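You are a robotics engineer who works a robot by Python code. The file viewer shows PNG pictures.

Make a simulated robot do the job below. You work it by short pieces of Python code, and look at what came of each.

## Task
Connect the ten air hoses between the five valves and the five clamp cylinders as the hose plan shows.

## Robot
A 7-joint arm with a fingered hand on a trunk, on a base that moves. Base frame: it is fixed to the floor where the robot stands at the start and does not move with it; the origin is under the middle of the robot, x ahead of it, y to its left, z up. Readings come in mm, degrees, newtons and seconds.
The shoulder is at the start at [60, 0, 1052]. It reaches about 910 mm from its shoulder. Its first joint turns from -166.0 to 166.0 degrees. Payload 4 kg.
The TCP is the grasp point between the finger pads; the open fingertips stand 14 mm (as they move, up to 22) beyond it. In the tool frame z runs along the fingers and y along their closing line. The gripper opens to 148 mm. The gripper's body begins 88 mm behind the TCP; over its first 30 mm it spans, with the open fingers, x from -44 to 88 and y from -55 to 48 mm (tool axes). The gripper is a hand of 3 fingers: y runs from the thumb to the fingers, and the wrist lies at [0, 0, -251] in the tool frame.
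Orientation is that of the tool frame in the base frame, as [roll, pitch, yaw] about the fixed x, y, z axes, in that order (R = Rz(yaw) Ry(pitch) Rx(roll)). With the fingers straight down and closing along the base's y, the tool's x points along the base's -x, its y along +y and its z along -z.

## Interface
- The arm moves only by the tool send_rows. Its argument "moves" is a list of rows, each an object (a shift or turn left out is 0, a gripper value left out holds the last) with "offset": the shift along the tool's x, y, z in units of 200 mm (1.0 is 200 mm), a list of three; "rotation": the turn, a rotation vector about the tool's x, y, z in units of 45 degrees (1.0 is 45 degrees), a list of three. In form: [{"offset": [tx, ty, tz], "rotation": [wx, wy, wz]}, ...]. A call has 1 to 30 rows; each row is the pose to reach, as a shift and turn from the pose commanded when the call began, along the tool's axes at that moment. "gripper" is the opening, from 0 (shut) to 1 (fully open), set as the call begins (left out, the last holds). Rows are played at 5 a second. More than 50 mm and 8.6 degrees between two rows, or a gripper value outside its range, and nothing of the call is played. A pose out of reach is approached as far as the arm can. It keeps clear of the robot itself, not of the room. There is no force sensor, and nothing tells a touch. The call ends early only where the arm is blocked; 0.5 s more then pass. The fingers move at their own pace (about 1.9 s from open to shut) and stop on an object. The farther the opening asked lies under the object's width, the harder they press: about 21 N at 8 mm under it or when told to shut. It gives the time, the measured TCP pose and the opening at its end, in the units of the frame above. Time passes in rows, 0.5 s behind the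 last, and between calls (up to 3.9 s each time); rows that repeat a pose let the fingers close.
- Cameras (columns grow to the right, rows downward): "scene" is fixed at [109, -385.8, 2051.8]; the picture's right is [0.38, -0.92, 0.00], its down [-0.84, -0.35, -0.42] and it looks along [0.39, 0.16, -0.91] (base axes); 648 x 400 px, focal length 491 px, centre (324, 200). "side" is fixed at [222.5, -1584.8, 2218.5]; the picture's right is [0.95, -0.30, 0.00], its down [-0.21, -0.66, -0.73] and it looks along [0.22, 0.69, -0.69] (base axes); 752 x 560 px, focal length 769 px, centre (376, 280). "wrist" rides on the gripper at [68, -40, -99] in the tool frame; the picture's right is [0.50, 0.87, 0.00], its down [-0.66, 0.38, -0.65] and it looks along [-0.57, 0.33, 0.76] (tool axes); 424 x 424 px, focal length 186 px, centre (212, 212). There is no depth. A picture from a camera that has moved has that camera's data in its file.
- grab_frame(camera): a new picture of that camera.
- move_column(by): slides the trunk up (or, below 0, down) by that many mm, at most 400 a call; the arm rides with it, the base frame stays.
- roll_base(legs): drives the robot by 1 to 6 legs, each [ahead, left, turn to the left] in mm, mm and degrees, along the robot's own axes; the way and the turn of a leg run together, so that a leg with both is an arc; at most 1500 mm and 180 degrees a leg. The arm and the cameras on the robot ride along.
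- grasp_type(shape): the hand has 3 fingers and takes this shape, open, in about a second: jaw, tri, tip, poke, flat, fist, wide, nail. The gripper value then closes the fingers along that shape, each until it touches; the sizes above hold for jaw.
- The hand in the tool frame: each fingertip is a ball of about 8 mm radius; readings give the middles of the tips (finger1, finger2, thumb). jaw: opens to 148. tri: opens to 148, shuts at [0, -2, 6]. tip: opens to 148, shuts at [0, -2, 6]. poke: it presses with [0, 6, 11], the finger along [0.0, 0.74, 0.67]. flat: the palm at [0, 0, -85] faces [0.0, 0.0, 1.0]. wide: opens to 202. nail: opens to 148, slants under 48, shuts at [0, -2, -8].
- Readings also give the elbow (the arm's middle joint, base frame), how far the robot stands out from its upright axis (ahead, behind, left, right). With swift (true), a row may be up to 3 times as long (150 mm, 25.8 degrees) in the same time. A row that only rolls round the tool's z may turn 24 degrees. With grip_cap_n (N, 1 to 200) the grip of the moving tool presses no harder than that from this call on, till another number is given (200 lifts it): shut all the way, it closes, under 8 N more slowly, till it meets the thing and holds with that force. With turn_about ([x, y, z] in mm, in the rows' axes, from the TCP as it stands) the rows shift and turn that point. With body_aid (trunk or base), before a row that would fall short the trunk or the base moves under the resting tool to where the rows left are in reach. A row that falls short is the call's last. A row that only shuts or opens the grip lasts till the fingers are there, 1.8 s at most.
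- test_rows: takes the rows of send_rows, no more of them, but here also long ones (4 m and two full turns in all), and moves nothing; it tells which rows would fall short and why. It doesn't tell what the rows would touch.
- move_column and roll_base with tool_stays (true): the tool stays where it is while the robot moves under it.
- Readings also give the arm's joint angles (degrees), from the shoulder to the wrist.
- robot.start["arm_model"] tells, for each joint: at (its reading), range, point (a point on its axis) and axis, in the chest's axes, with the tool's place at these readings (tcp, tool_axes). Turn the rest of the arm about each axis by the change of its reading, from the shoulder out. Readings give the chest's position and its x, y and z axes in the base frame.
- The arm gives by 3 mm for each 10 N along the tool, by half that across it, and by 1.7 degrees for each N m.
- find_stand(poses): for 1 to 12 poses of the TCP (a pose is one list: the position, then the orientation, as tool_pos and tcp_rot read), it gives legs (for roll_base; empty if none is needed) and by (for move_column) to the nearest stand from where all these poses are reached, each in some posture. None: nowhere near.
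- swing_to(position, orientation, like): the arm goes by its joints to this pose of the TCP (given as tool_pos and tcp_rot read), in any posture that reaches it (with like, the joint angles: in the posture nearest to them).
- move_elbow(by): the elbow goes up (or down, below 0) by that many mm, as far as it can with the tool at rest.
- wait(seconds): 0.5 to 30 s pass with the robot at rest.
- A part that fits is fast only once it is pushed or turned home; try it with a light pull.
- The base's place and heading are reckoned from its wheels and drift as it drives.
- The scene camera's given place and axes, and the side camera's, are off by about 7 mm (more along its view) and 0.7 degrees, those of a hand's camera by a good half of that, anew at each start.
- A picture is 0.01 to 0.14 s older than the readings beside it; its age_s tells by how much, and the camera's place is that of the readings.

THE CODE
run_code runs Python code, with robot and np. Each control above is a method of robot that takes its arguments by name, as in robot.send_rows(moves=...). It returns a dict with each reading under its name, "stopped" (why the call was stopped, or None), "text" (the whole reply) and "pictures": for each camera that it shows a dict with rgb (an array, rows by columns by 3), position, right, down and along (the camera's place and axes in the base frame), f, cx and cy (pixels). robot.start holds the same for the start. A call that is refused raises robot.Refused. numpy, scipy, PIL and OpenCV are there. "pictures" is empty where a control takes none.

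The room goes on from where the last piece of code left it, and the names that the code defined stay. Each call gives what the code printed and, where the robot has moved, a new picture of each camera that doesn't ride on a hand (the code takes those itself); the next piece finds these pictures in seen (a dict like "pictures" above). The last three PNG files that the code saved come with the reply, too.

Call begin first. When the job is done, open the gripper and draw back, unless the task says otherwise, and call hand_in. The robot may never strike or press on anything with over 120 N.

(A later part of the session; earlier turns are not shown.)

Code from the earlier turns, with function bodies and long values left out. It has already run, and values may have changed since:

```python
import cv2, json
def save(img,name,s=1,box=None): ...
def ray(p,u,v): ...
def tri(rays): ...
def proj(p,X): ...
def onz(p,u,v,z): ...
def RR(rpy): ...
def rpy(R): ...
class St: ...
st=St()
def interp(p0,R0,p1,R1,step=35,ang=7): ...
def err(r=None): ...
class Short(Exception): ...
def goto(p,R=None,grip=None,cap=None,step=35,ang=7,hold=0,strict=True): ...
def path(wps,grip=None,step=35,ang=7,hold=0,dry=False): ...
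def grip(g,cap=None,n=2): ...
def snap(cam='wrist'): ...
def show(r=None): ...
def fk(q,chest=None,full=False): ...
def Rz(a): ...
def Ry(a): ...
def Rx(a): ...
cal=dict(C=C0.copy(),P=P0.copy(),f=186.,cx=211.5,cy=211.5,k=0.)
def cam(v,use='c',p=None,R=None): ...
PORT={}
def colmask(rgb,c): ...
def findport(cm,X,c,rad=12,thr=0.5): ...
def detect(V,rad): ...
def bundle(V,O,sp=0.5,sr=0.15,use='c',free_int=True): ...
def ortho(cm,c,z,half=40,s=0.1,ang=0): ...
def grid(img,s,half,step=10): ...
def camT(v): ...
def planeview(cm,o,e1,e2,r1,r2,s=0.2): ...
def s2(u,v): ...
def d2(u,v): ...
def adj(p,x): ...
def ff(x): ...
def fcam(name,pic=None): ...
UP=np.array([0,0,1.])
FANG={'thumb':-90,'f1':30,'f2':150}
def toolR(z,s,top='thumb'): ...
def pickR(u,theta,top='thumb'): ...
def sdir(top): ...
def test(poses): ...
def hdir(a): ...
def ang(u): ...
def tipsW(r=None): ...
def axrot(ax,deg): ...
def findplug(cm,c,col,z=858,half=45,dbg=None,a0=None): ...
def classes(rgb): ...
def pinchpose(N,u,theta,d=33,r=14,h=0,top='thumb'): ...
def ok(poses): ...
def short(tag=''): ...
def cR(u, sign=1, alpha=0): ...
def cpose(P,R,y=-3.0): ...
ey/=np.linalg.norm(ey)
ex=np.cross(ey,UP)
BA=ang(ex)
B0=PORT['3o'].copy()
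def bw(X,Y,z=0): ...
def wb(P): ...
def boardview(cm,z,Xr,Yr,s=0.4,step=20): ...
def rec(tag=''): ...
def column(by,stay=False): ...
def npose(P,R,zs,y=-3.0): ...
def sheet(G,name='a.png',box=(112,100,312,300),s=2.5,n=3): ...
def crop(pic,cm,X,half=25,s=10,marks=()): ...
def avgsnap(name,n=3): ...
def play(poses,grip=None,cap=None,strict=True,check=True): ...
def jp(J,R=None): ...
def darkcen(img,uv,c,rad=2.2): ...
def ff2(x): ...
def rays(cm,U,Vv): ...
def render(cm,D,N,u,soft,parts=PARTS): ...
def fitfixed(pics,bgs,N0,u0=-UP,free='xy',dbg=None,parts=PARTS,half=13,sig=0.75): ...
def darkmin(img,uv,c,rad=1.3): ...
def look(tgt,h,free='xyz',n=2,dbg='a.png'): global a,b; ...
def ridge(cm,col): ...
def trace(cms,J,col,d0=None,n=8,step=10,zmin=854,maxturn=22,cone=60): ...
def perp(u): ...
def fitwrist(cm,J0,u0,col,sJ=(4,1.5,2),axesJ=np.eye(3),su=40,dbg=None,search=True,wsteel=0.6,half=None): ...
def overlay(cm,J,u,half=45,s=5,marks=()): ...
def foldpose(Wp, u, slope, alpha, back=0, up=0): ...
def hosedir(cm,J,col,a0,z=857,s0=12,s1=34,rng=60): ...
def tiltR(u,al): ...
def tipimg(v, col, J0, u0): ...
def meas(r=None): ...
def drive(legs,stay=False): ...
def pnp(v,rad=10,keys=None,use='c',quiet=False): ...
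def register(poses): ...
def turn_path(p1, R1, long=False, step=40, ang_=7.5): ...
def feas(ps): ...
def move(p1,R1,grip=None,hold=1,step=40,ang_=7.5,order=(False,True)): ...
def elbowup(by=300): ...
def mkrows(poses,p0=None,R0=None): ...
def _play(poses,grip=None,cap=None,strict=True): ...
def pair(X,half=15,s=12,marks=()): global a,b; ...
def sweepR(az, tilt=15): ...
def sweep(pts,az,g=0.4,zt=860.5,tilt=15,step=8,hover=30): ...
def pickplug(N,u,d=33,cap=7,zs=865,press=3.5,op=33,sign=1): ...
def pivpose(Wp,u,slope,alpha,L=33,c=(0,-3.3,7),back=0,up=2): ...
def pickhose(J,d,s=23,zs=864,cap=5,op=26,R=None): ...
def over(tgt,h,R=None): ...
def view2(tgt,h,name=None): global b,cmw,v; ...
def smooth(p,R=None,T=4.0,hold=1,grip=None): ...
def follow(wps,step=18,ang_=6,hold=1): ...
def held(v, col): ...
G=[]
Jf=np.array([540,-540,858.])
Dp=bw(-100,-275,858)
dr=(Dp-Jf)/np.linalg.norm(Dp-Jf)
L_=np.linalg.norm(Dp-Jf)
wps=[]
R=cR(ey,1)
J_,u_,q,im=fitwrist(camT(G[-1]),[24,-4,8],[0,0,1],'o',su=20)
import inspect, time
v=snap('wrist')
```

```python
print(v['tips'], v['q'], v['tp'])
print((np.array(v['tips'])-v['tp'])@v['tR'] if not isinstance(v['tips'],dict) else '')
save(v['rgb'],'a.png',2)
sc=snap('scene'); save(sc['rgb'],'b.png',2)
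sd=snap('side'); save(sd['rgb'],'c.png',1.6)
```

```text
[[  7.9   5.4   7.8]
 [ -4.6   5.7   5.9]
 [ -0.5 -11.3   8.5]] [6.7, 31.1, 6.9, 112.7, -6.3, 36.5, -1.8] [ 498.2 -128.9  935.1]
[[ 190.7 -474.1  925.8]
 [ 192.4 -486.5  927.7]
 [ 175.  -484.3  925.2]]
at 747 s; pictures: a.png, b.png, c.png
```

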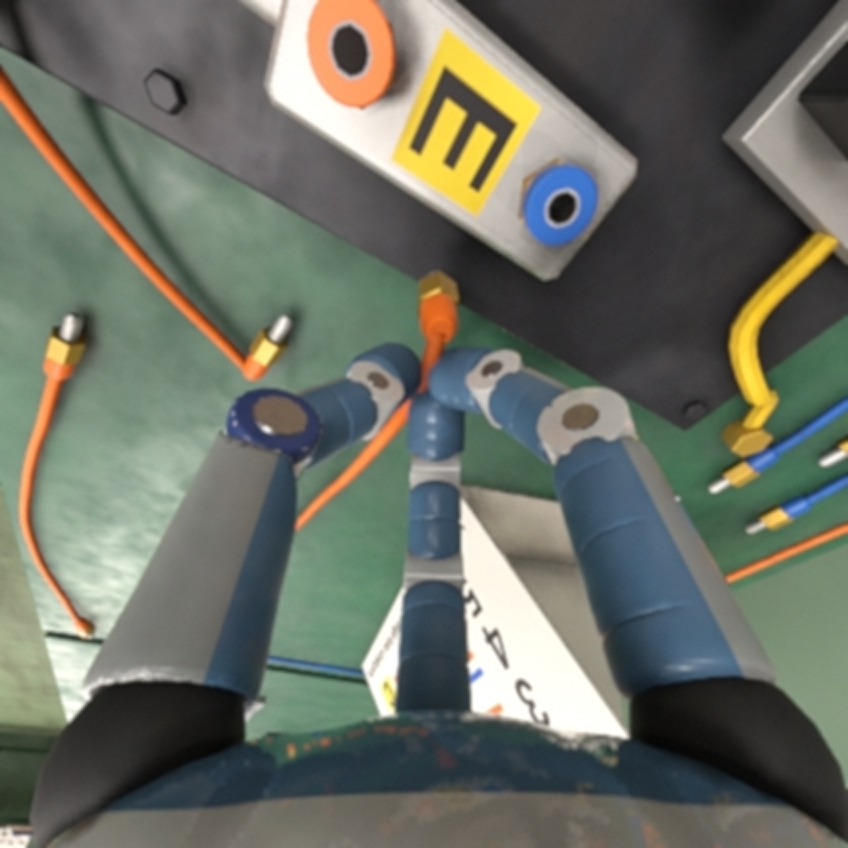

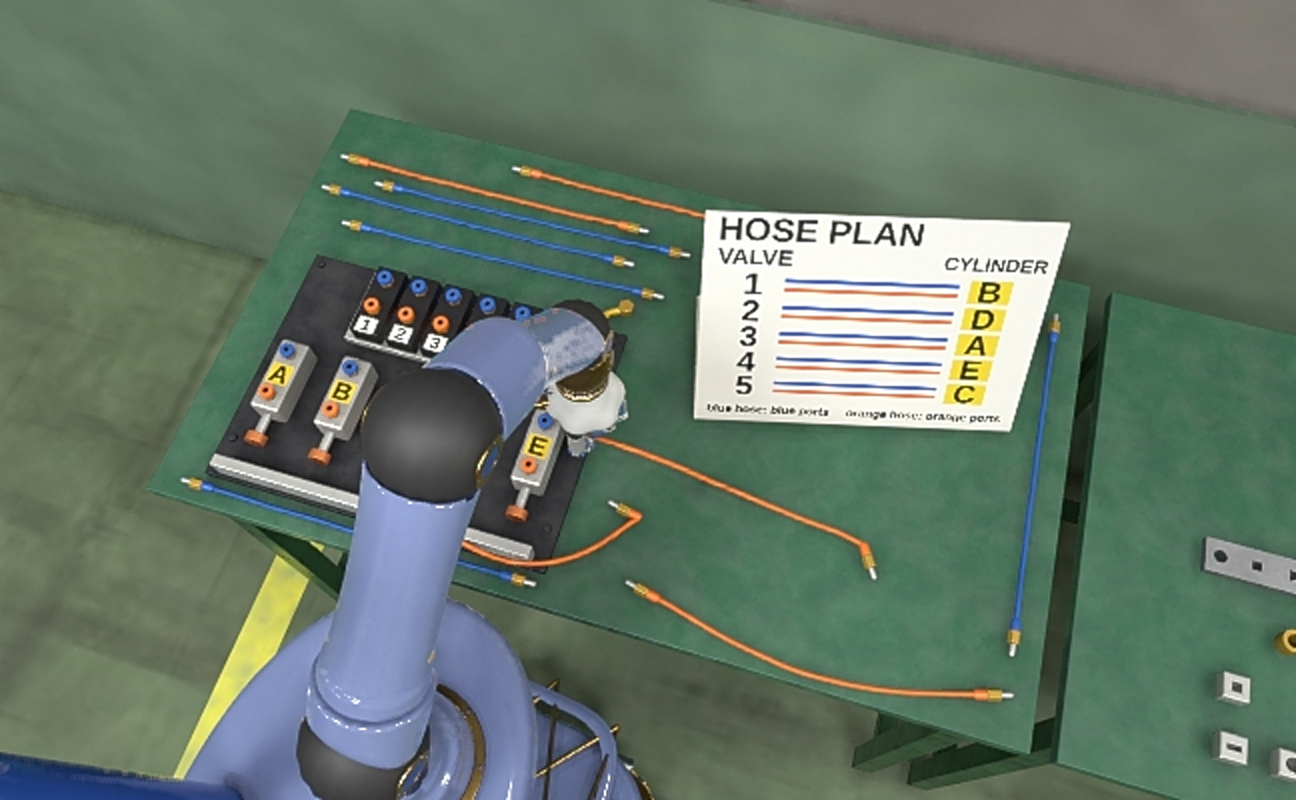

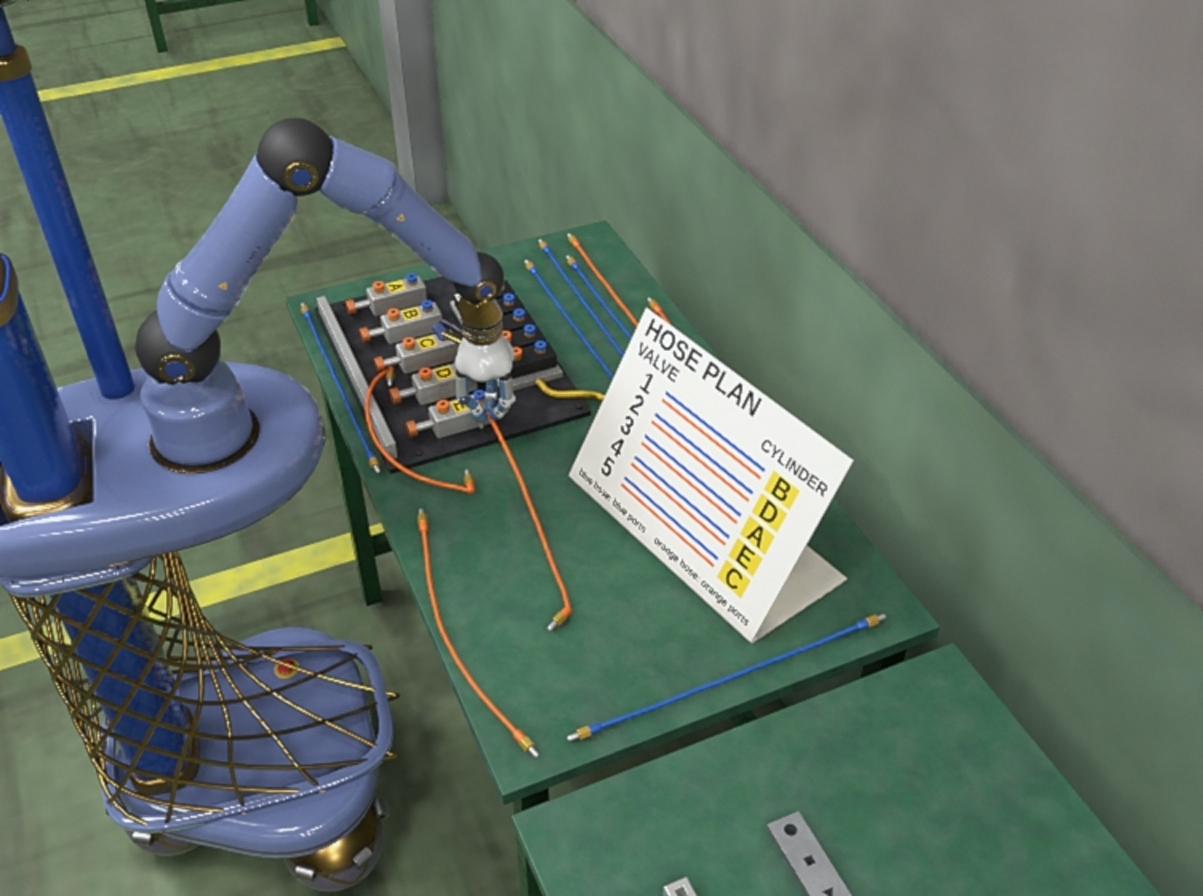

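```python
G=[]
R=st.R.copy()
smooth(bw(-54,-221.5,935),R,T=2.5,hold=3);rec('over')
v=G[-1];o=pnp(v,rad=14)
goto(bw(-54,-221.5,916),R,step=5,hold=2);rec('touch')
p0=bw(-54,-221.5,914)
ps=[]
for f in np.radians(np.arange(0,91,7.5)):
    ps.append((p0-ey*(46.5*np.sin(f)+3.5*(1-np.cos(f)))-UP*(46.5*(1-np.cos(f))-6.5*np.sin(f)-1.0*np.sin(f)),R))
play(ps[:7]+[ps[6]]);rec('half')
play(ps[7:]+[ps[-1]]*2);rec('laid')
sheet(G,box=(112,70,332,290),s=2.2,n=2)
print(wb(st.p))
```

```text
over gap 0.2 tips [[7.9, 5.4, 7.8], [-4.6, 5.7, 5.9], [-0.5, -11.3, 8.5]] e [ 0.6 -1.3  1.1] tipz [928.3 930.2 927.6]
touch gap 0.2 tips [[7.9, 5.4, 7.8], [-4.6, 5.7, 5.9], [-0.5, -11.3, 8.5]] e [-0.6 -1.3  0.1] tipz [908.3 910.2 907.6]
half gap 0.2 tips [[7.0, 4.7, 7.6], [-4.6, 5.7, 5.9], [-0.5, -11.3, 8.5]] e [ 0.2 -1.3  1. ] tipz [899.1 900.8 898.2]
laid gap 0.2 tips [[7.0, 4.7, 7.6], [-4.6, 5.7, 5.9], [-0.5, -11.3, 8.5]] e [-1.1 -1.5 -0.7] tipz [866.7 868.4 865.8]
[ -54.  -271.5  875. ]
at 758 s; pictures: scene, side, a.png
```

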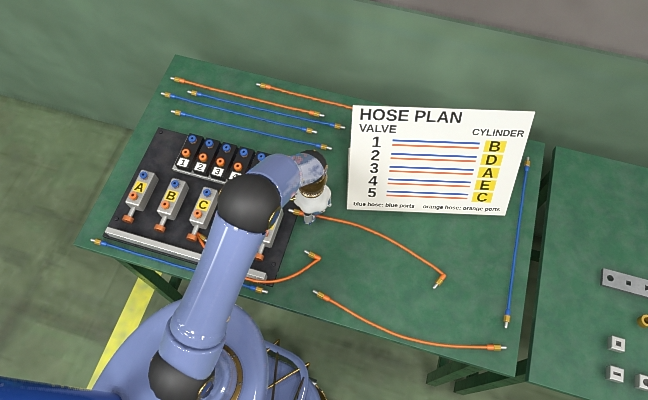

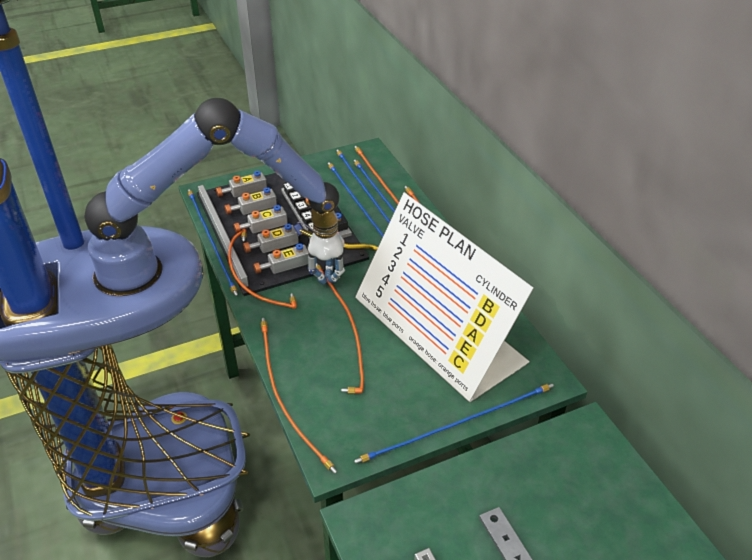

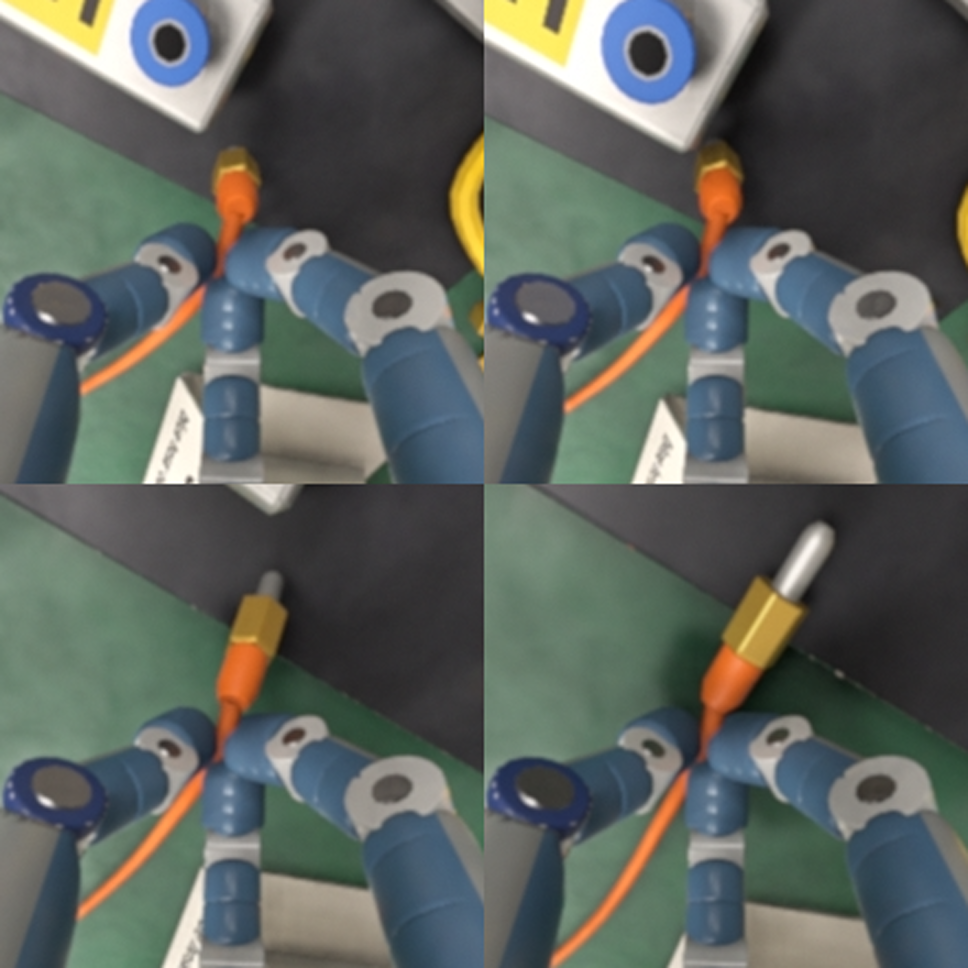

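```python
v=G[-1];cm=cam(v)
N,u,c=findplug(cm,bw(-60,-228,867.5),'o',z=867.3,half=40,dbg='b.png');print(wb(N),ang(u)-ang(ey),c)
a=boardview(cm,861,(-100,-20),(-270,-190),s=0.2,step=10);b=boardview(cm,867.3,(-100,-20),(-270,-190),s=0.2,step=10)
save(np.hstack([a,b]),'a.png',1.2)
```

```text
[ -63.7 -206.3  867.3] 1.5069777860954758 165.87527164134355
at 758 s; pictures: b.png, a.png
```

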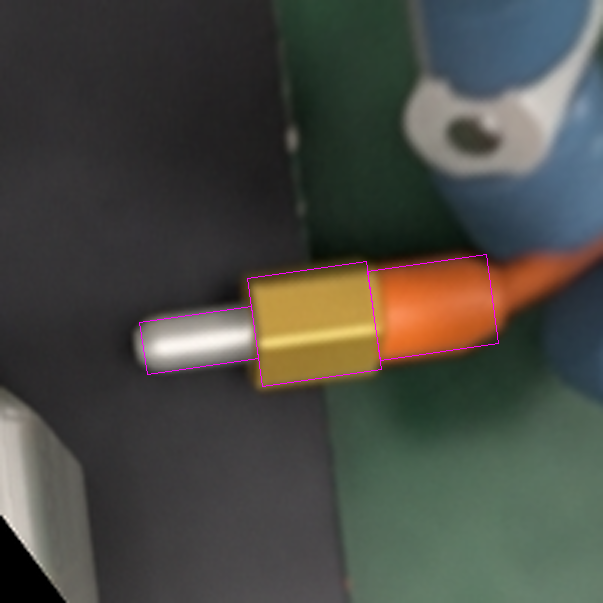

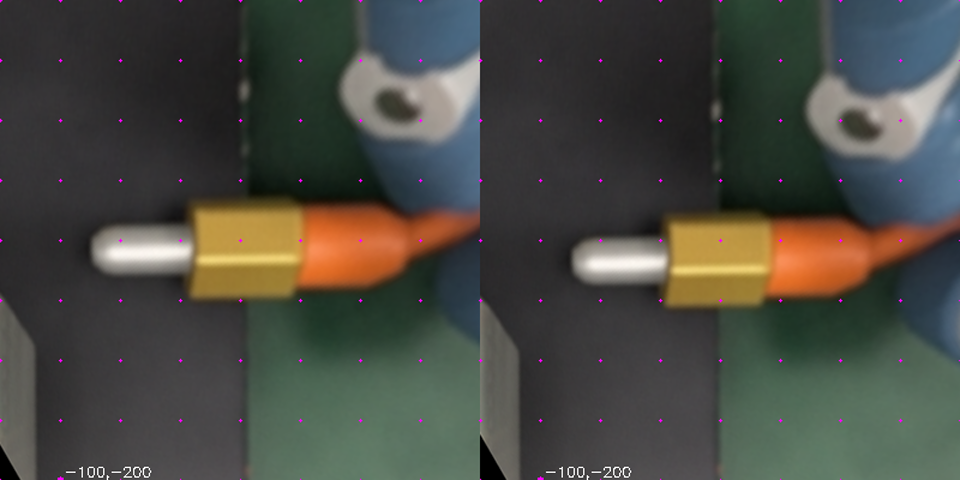

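```python
G=[]
goto(st.p+ey*5+UP*1,R,step=2,hold=2);rec('pushed')
grip(0.16,n=4);rec('open')
goto(st.p+UP*25,R,step=6,hold=2);rec('up')
sheet(G,box=(112,70,332,290),s=2.0,n=3)
v=G[-1];cm=cam(v)
N,u,c=findplug(cm,bw(-63,-223,867.5),'o',z=867.3,half=40);print(wb(N),ang(u)-ang(ey),c)
a=boardview(cm,861,(-100,-20),(-270,-190),s=0.2,step=10);b=boardview(cm,867.3,(-100,-20),(-270,-190),s=0.2,step=10)
save(np.hstack([a,b]),'b.png',1.2)
```

```text
pushed gap 0.2 tips [[7.0, 4.7, 7.6], [-4.6, 5.7, 5.9], [-0.5, -11.3, 8.5]] e [ 0.  -0.8 -0.3] tipz [868.1 869.8 867.2]
open gap 23.4 tips [[17.2, 10.2, 5.7], [-16.7, 10.2, 5.8], [0.4, -19.9, 5.8]] e [ 0.  -0.7 -0.3] tipz [870.  870.  869.9]
up gap 23.4 tips [[17.2, 10.2, 5.7], [-16.7, 10.2, 5.8], [0.4, -19.9, 5.8]] e [ 0.6 -0.9  0.3] tipz [895.6 895.6 895.5]
[ -65.8 -198.7  867.3] 6.606803232283411 136.22160817828265
at 763 s; pictures: scene, side, a.png, b.png
```

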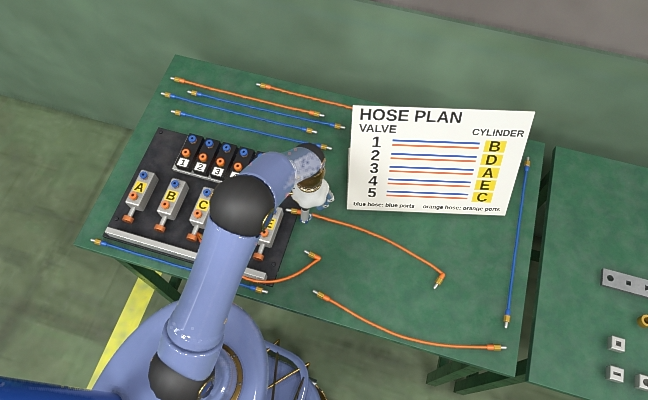

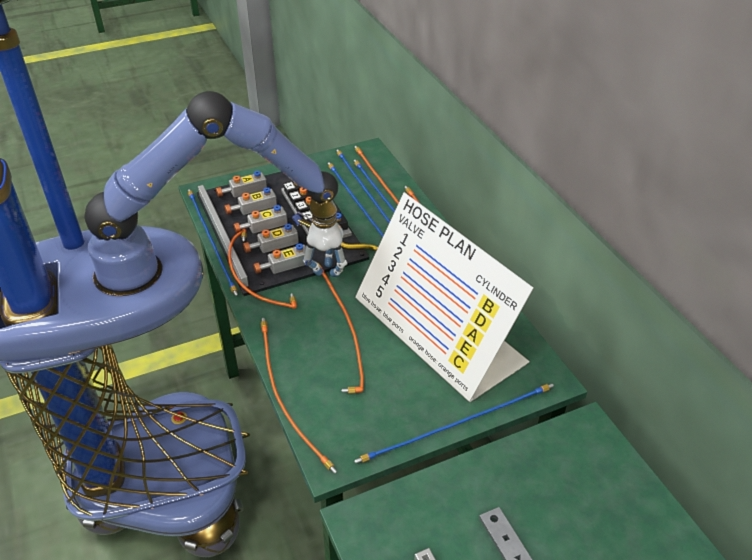

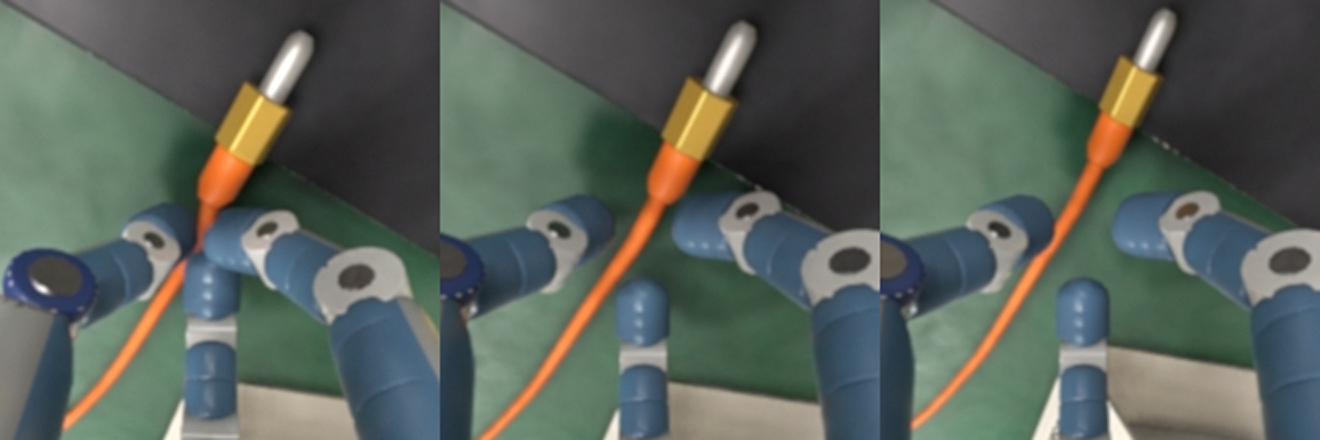

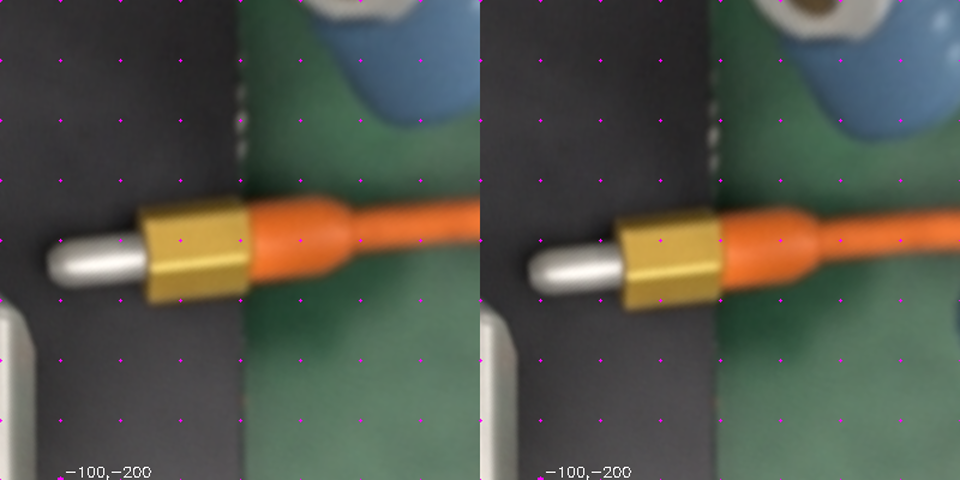

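```python
print(FANG, st.last['robot x, y, heading'])
for top in ('thumb','finger1','finger2'):
  if top not in FANG: continue
  for th in (45,55):
    t,Rg=pinchpose(N,u,th,d=39.5,r=15.9,h=-4.5,top=top)
    for long in (False,True):
        ps=turn_path(t+UP*30,Rg,long,40,7.5)+[(t,Rg)]
        print(top,th,long,feas(ps))
print(robot.start['arm_model'])
```

```text
{'thumb': -90, 'f1': 30, 'f2': 150} [13.2, -121.0, 0.1]
thumb 45 False (True, 'every row is in reach')
thumb 45 True (True, 'every row is in reach')
thumb 55 False (True, 'every row is in reach')
thumb 55 True (True, 'every row is in reach')
{'at': [11.62, -13.29, -33.95, 98.61, -7.38, 92.46, -135.18], 'range': [[-164.0, 164.0], [-84.0, 118.0], [-147.0, 147.0], [2.0, 147.0], [-164.0, 164.0], [-115.0, 115.0], [-172.0, 172.0]], 'point': [[60.0, 0.0, -161.7], [60.0, 0.0, 0.2], [37.3, 4.7, 98.5], [9.0, -10.4, 334.7], [77.5, -85.9, 375.3], [232.4, -241.7, 384.7], [232.4, -241.7, 314.7]], 'axis': [[0.0, 0.0, -1.0], [0.2014, 0.9795, 0.0], [-0.2251, 0.0463, 0.9732], [0.6995, 0.703, 0.1284], [0.7043, -0.7086, 0.0427], [0.7093, 0.7049, 0.0], [-0.0001, 0.0001, -1.0]], 'slides': [False, False, False, False, False, False, False], 'tcp': [232.3, -241.7, 134.1], 'tool_axes': [[-1.0, -0.0001, 0.0001], [-0.0001, 1.0, 0.0001], [-0.0001, 0.0001, -1.0]]}
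at 763 s; pictures: scene, side
```

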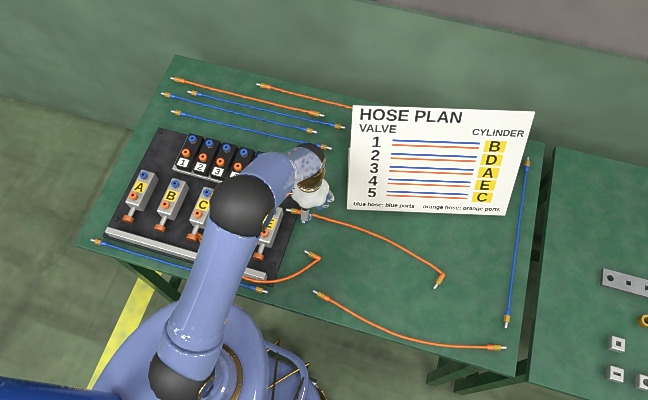

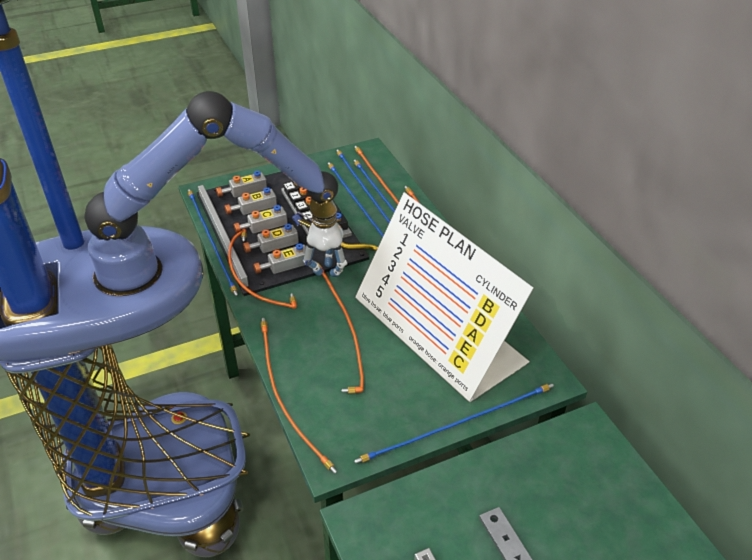

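```python
def handpts(r=16):
    P=[]
    for k,a in FANG.items():
        s=Rz(a)@np.array([1.,0,0])
        tip=s*r+[0,0,6];kn=s*(50+(r-8)*0.45)+[0,0,-39];ba=s*36+[0,0,-90]
        for t in np.linspace(0,1,6): P.append((*(tip+(kn-tip)*t),9+2*t))
        for t in np.linspace(.25,1,4): P.append((*(kn+(ba-kn)*t),12))
    for z in(-100,-120,-140):
        for a in range(0,360,45): P.append((38*np.cos(np.radians(a)),38*np.sin(np.radians(a)),z,13))
    for z in(-170,-200,-230,-251): P.append((0,0,z,48))
    for z in(-100,-115): P.append((70,-40,z,19))
    return np.array(P)
SG0=np.array([599,-232,851.]);SGu=np.array([749,-627,851.])-SG0;SGv=np.array([740,-178,1116.])-SG0
def dsign(P):
    d=P-SG0;a=np.clip(d@SGu/(SGu@SGu),0,1);b=np.clip(d@SGv/(SGv@SGv),0,1)
    return np.linalg.norm(d-a[:,None]*SGu-b[:,None]*SGv,axis=1)
def WB(P):
    d=np.asarray(P)-B0;return np.stack([d@ex,d@ey,np.asarray(P)[...,2]],-1)
BOX={'bench':((-309.5,400),(-900,300),(700,850.5)),'plate':((-270,78),(-234,234),(800,861)),'rail':((-262,-246),(-212,212),(800,890)),'valves':((-42,66),(-135,135),(800,902))}
for k,Y in zip('ABCDE',(180,90,0,-90,-180)):
    BOX['cyl'+k]=((-177,-77),(Y-20,Y+20),(800,902));BOX['rod'+k]=((-232,-177),(Y-12,Y+12),(870,894))
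for k,P in PORT.items():
    X,Y,_=wb(P);BOX['p'+k]=((X-8,X+8),(Y-8,Y+8),(800,916.3))
DONE={}
def clear(p,R,r=16,skip=(),tipless=False,n=4):
    H=handpts(r)
    if tipless: H=H[H[:,2]<0]
    P=p+H[:,:3]@R.T;out={'sign':(dsign(P)-H[:,3]).min()};Q=WB(P)
    B_=dict(BOX)
    for k in DONE:
        X,Y,_=wb(PORT[k]);B_['plug'+k]=((X-6,X+6),(Y-6,Y+6),(800,950))
    for k,b in B_.items():
        if k in skip: continue
        b=np.array(b);d=np.maximum(np.maximum(b[:,0]-Q,Q-b[:,1]),0);out[k]=(np.linalg.norm(d,axis=1)-H[:,3]).min()
    return [(k,round(float(x),1)) for k,x in sorted(out.items(),key=lambda kv:kv[1])[:n]]
for top in ('thumb','f1'):
  for th in (45,55):
    t,Rg=pinchpose(N,u,th,d=39.5,r=15.9,h=-4.5,top=top)
    print(top,th,clear(t,Rg,r=20,n=5),[feas(turn_path(t+UP*30,Rg,long,40,7.5)+[(t,Rg)])[0] for long in (False,True)])
```

```text
thumb 45 [('plate', -5.6), ('bench', 1.9), ('cylE', 13.7), ('pEb', 29.5), ('sign', 39.8)] [True, True]
thumb 55 [('plate', -5.9), ('bench', 1.6), ('cylE', 17.0), ('sign', 28.5), ('pEb', 32.8)] [True, True]
f1 45 [('plate', -5.6), ('bench', 1.9), ('cylE', 13.7), ('pEb', 29.5), ('sign', 41.7)] [True, False]
f1 55 [('plate', -5.9), ('bench', 1.6), ('cylE', 17.0), ('sign', 28.8), ('pEb', 32.8)] [True, False]
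at 763 s; pictures: scene, side
```

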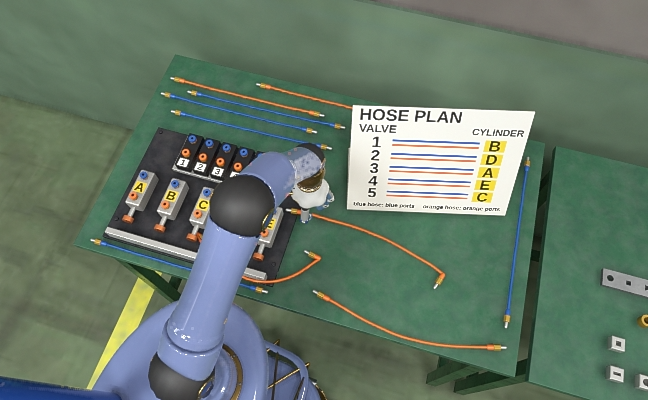

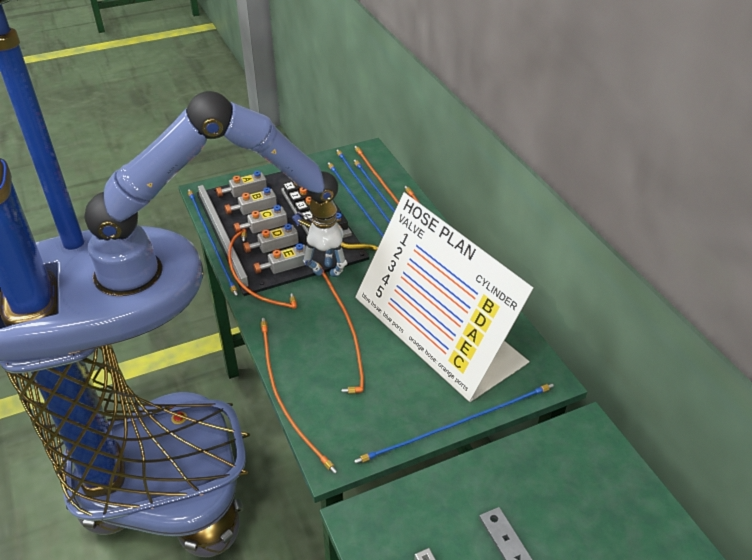

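```python
goto(st.p+UP*100,st.R)
register([([470,-50,1010],cR(hdir(130),1)),([500,20,1010],cR(hdir(150),1)),([480,60,1020],cR(hdir(170),1))])
goto(bw(-54,-268,1000),cR(ey,1));goto(bw(-54,-268,900),cR(ey,1),hold=2)
v=snap();cm=cam(v)
N,u,c=findplug(cm,bw(-63,-225,867.5),'o',z=867.3,half=40);print(wb(N),ang(u)-ang(ey),c)
a=boardview(cm,861,(-100,-20),(-270,-190),s=0.2,step=10);b=boardview(cm,867.3,(-100,-20),(-270,-190),s=0.2,step=10)
save(np.hstack([a,b]),'b.png',1.2)
```

```text
pnp n 7 d [0.86, -4.43, -0.64, -0.11, 0.02, -0.24] rms 0.039
pnp n 10 d [1.04, -3.37, 1.01, 0.07, -0.13, 0.04] rms 0.0345
pnp n 15 d [1.09, -3.75, 0.77, 0.08, -0.22, -0.08] rms 0.045
T -0.19 [0.5 0.3 0. ]
[ -63.9 -204.9  867.3] 6.992860297778222 140.8002022176409
at 771 s; pictures: scene, side, b.png
```

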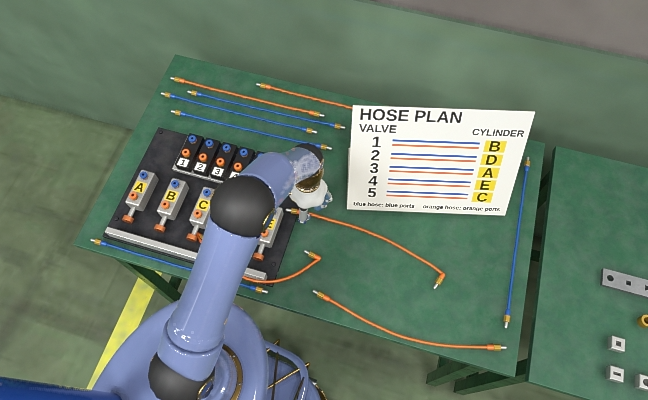

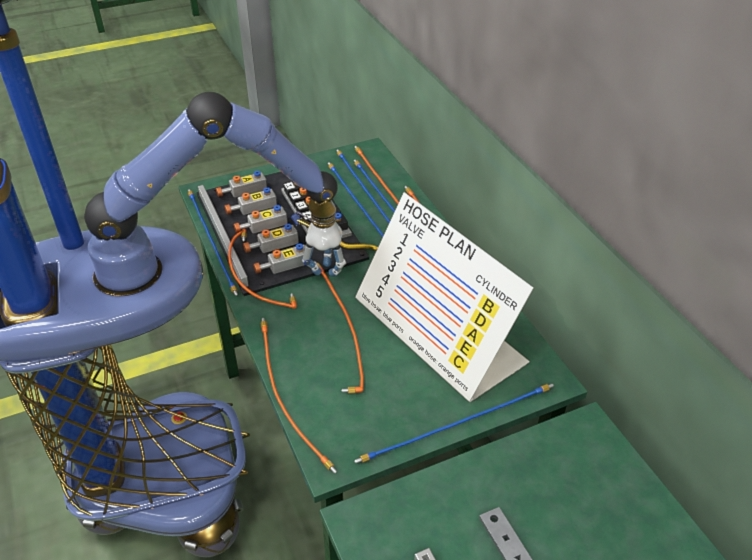

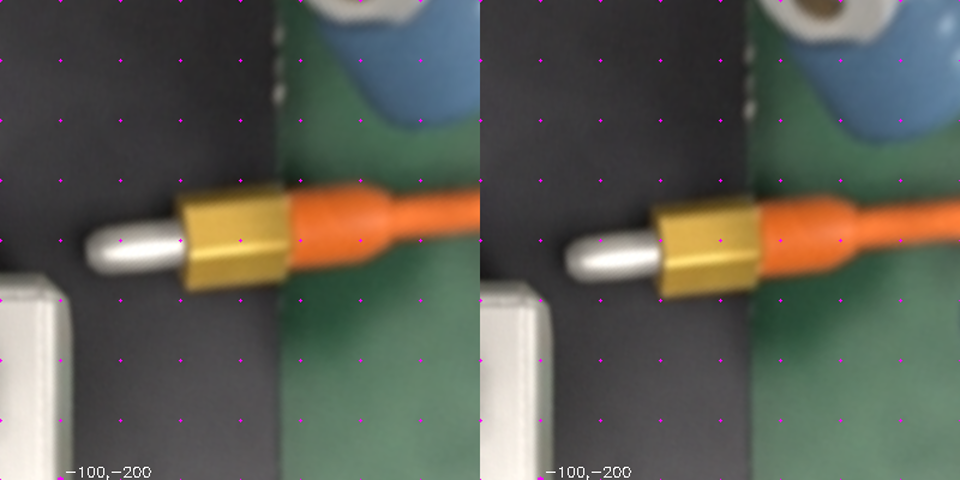

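```python
G=[]
th=55;top='thumb'
t,Rg=pinchpose(N,u,th,d=40.5,r=15.9,h=-4.5,top=top)
goto(st.p+UP*40,st.R)
move(t+UP*45,Rg,grip=26/148,hold=1)
goto(t+UP*20,Rg,step=10,hold=2);rec('hover')
cm=cam(G[-1]);N2,u2,c=findplug(cm,N-u*23,'o',z=867.3,half=40,dbg='b.png',a0=ang(u));print(wb(N2),ang(u2)-ang(ey),c)
print(G[-1]['q'])
sheet(G,box=(62,50,362,350),s=2.5,n=3)
```

```text
hover gap 25.9 tips [[17.8, 10.0, 5.8], [-17.7, 10.4, 5.6], [-0.2, -21.7, 5.6]] e [ 0.1 -0.6  1.2] tipz [882.5 882.2 908.6]
[ -66.1 -198.   867.3] 3.465262312762235 219.2407064690242
[26.1, 65.3, 7.3, 75.5, 36.7, 79.1, 34.9]
at 777 s; pictures: scene, side, b.png, a.png
```

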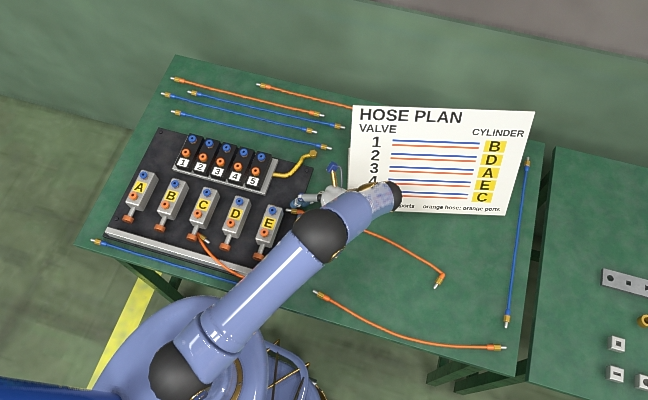

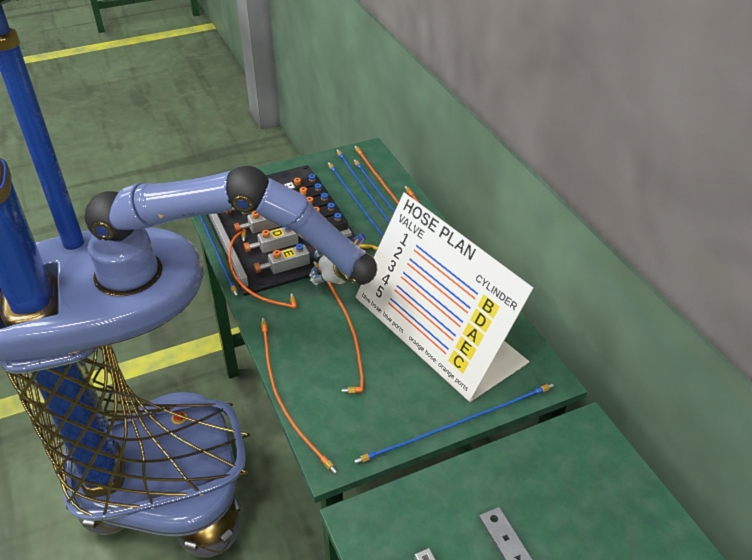

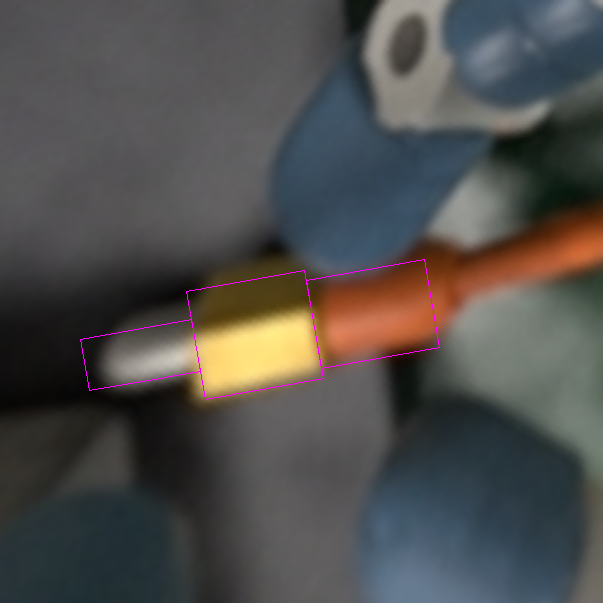

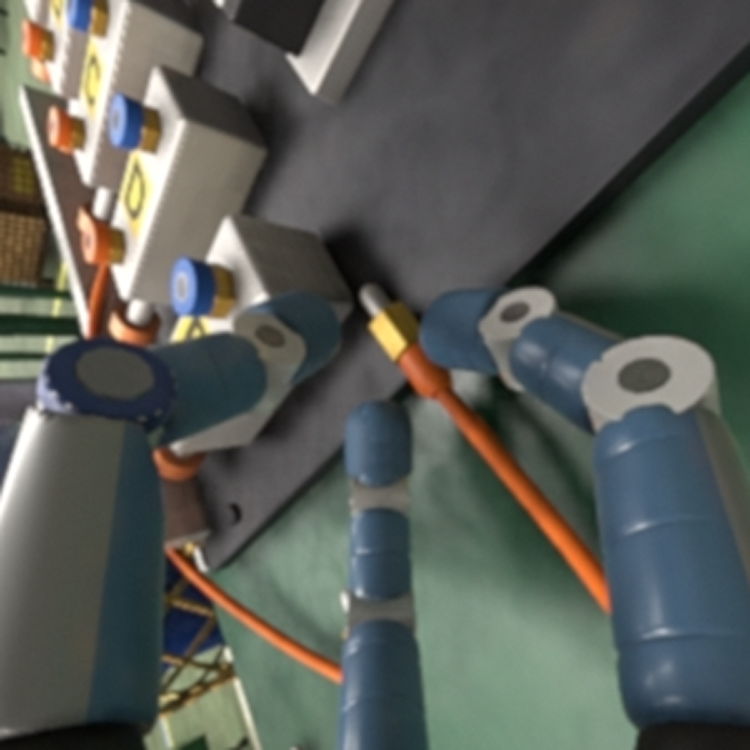

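```python
vt=G[-1]
for nm,vv in(('up',v),('tilt',vt)):
  for use in 'ct':
    cm=cam(vv,use);N2,u2,c=findplug(cm,N-u*23,'o',z=867.3,half=40,a0=ang(u));print(nm,use,wb(N2),ang(u2)-ang(ey),c)
print(err())
cm=cam(vt);im=cv2.resize(vt['rgb'],None,fx=3,fy=3,interpolation=cv2.INTER_CUBIC)
def dr(im,cm,P,c=(255,0,255),s=3,closed=False):
    uv=(proj(cm,np.array(P))+.5)*s-.5;cv2.polylines(im,[np.round(uv).astype(np.int32)],closed,c,1,cv2.LINE_AA)
def circ(P,r,n=UP):
    a,b=perp(n);return [P+r*(a*np.cos(t)+b*np.sin(t)) for t in np.linspace(0,2*np.pi,25)]
for k in('Eb','Db','Do','Co','Cb'): dr(im,cm,circ(PORT[k],10));dr(im,cm,circ(PORT[k],4))
dr(im,cm,[bw(X,-234,861) for X in range(-250,60,10)],(0,255,255))
for d_,r_ in((0,3.5),(15,7),(31,7),(41,6)): dr(im,cm,circ(N-u*d_,r_,u),(255,255,0))
for tp in vt['tips']: 
    P=vt['cp']+vt['cR']@tp;dr(im,cm,circ(P,8,(P-cm['position'])/np.linalg.norm(P-cm['position'])),(0,255,0))
save(im,'a.png',1,box=(150,150,1150,950))
print(cal)
```

```text
up c [ -63.9 -204.9  867.3] 7.056311842267377 140.51073387305334
up t [ -65.7 -203.   867.3] 6.859427051369607 135.71011107446662
tilt c [ -66.1 -198.   867.3] 3.465262312762235 219.2407064690242
tilt t [ -66.9 -197.9  867.3] 3.4227063106469444 228.8559586133809
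(array([ 0.1, -0.6,  1.2]), array([ 0. , -0.1, -0.1]))
{'C': array([[ 0.5, -0.7, -0.6],
       [ 0.9,  0.4,  0.3],
       [-0. , -0.7,  0.8]]), 'P': array([ 64.6, -39.5, -95.8]), 'f': 186.0, 'cx': 211.5, 'cy': 211.5, 'k': 0.0}
at 777 s; pictures: a.png
```

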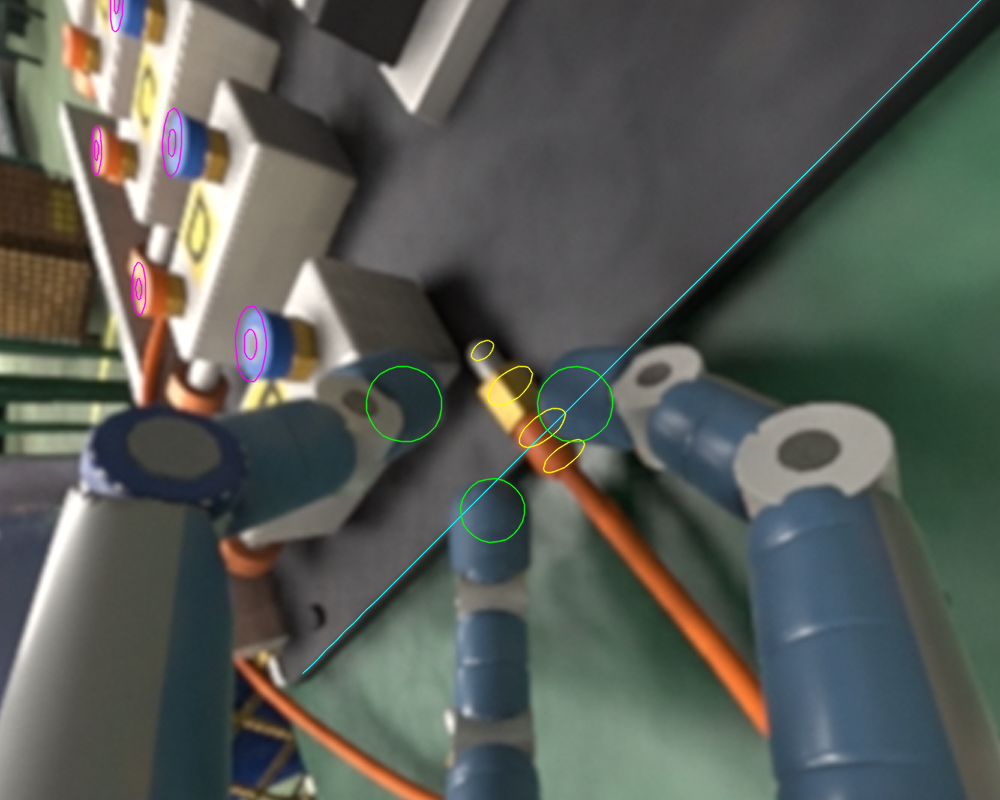

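```python
N=bw(-65.5,-202.5,868);u=hdir(ang(ey)+6)
t,Rg=pinchpose(N,u,55,d=41,r=15.9,h=-4.5,top='thumb');print(wb(t+Rg@np.array([0,8,6])))
G=[]
goto(t+UP*8,Rg,step=6,hold=1);goto(t,Rg,step=3,hold=2);rec('down')
grip(0,cap=8,n=6);rec('shut')
sheet(G,box=(112,100,312,300),s=3,n=3)
```

```text
[ -61.2 -243.3  863.5]
down gap 26.0 tips [[17.5, 9.1, 5.0], [-17.7, 10.4, 5.6], [-0.2, -21.7, 5.6]] e [ 0.  -1.4  1.5] tipz [864.7 863.2 889.6]
shut gap 11.0 tips [[11.1, 5.5, 4.9], [-11.0, 6.1, 5.5], [0.0, -9.6, 5.0]] e [-0.1 -1.3  2.2] tipz [868.4 867.6 880.7]
at 782 s; pictures: scene, side, a.png
```

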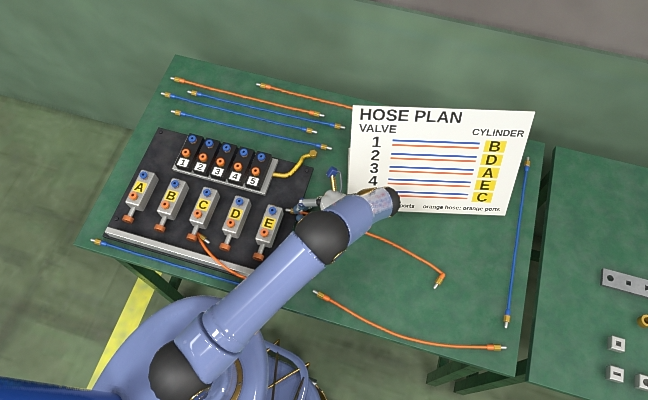

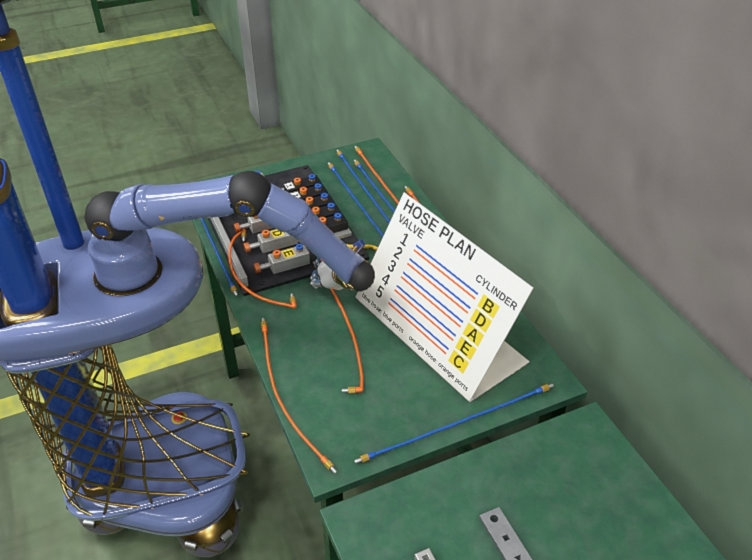

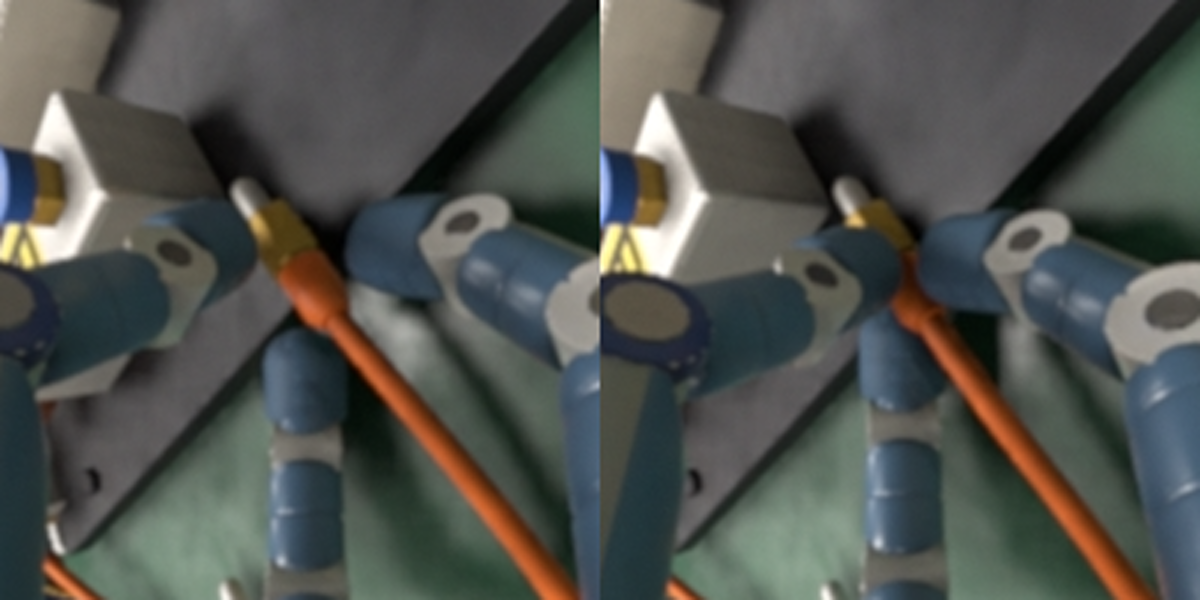

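```python
G=[]
grip(19/148,n=4);rec('open')
goto(t-UP*4.5-u*0.5,Rg,step=2,hold=2);rec('down')
grip(0,cap=8,n=6);rec('shut')
sheet(G,box=(112,100,312,300),s=2.3,n=3)
print(WB(tipsW()))
```

```text
open gap 19.8 tips [[14.6, 7.6, 5.0], [-15.0, 6.4, 5.4], [0.0, -13.3, 5.1]] e [ 0.  -1.6  1.9] tipz [866.3 867.1 883.4]
down gap 19.4 tips [[14.5, 6.1, 5.8], [-15.0, 6.4, 5.4], [0.3, -15.3, 5.3]] e [-0.4 -2.2  3.8] tipz [864.6 864.4 882.3]
shut gap 14.6 tips [[9.9, 3.6, 3.4], [-10.4, 4.5, 4.6], [0.2, -14.3, 4.2]] e [ 0.1 -1.9  1.9] tipz [866.  864.6 880.2]
[[ -51.4 -244.3  866. ]
 [ -71.7 -245.9  864.6]
 [ -62.3 -234.5  880.2]]
at 787 s; pictures: scene, side, a.png
```

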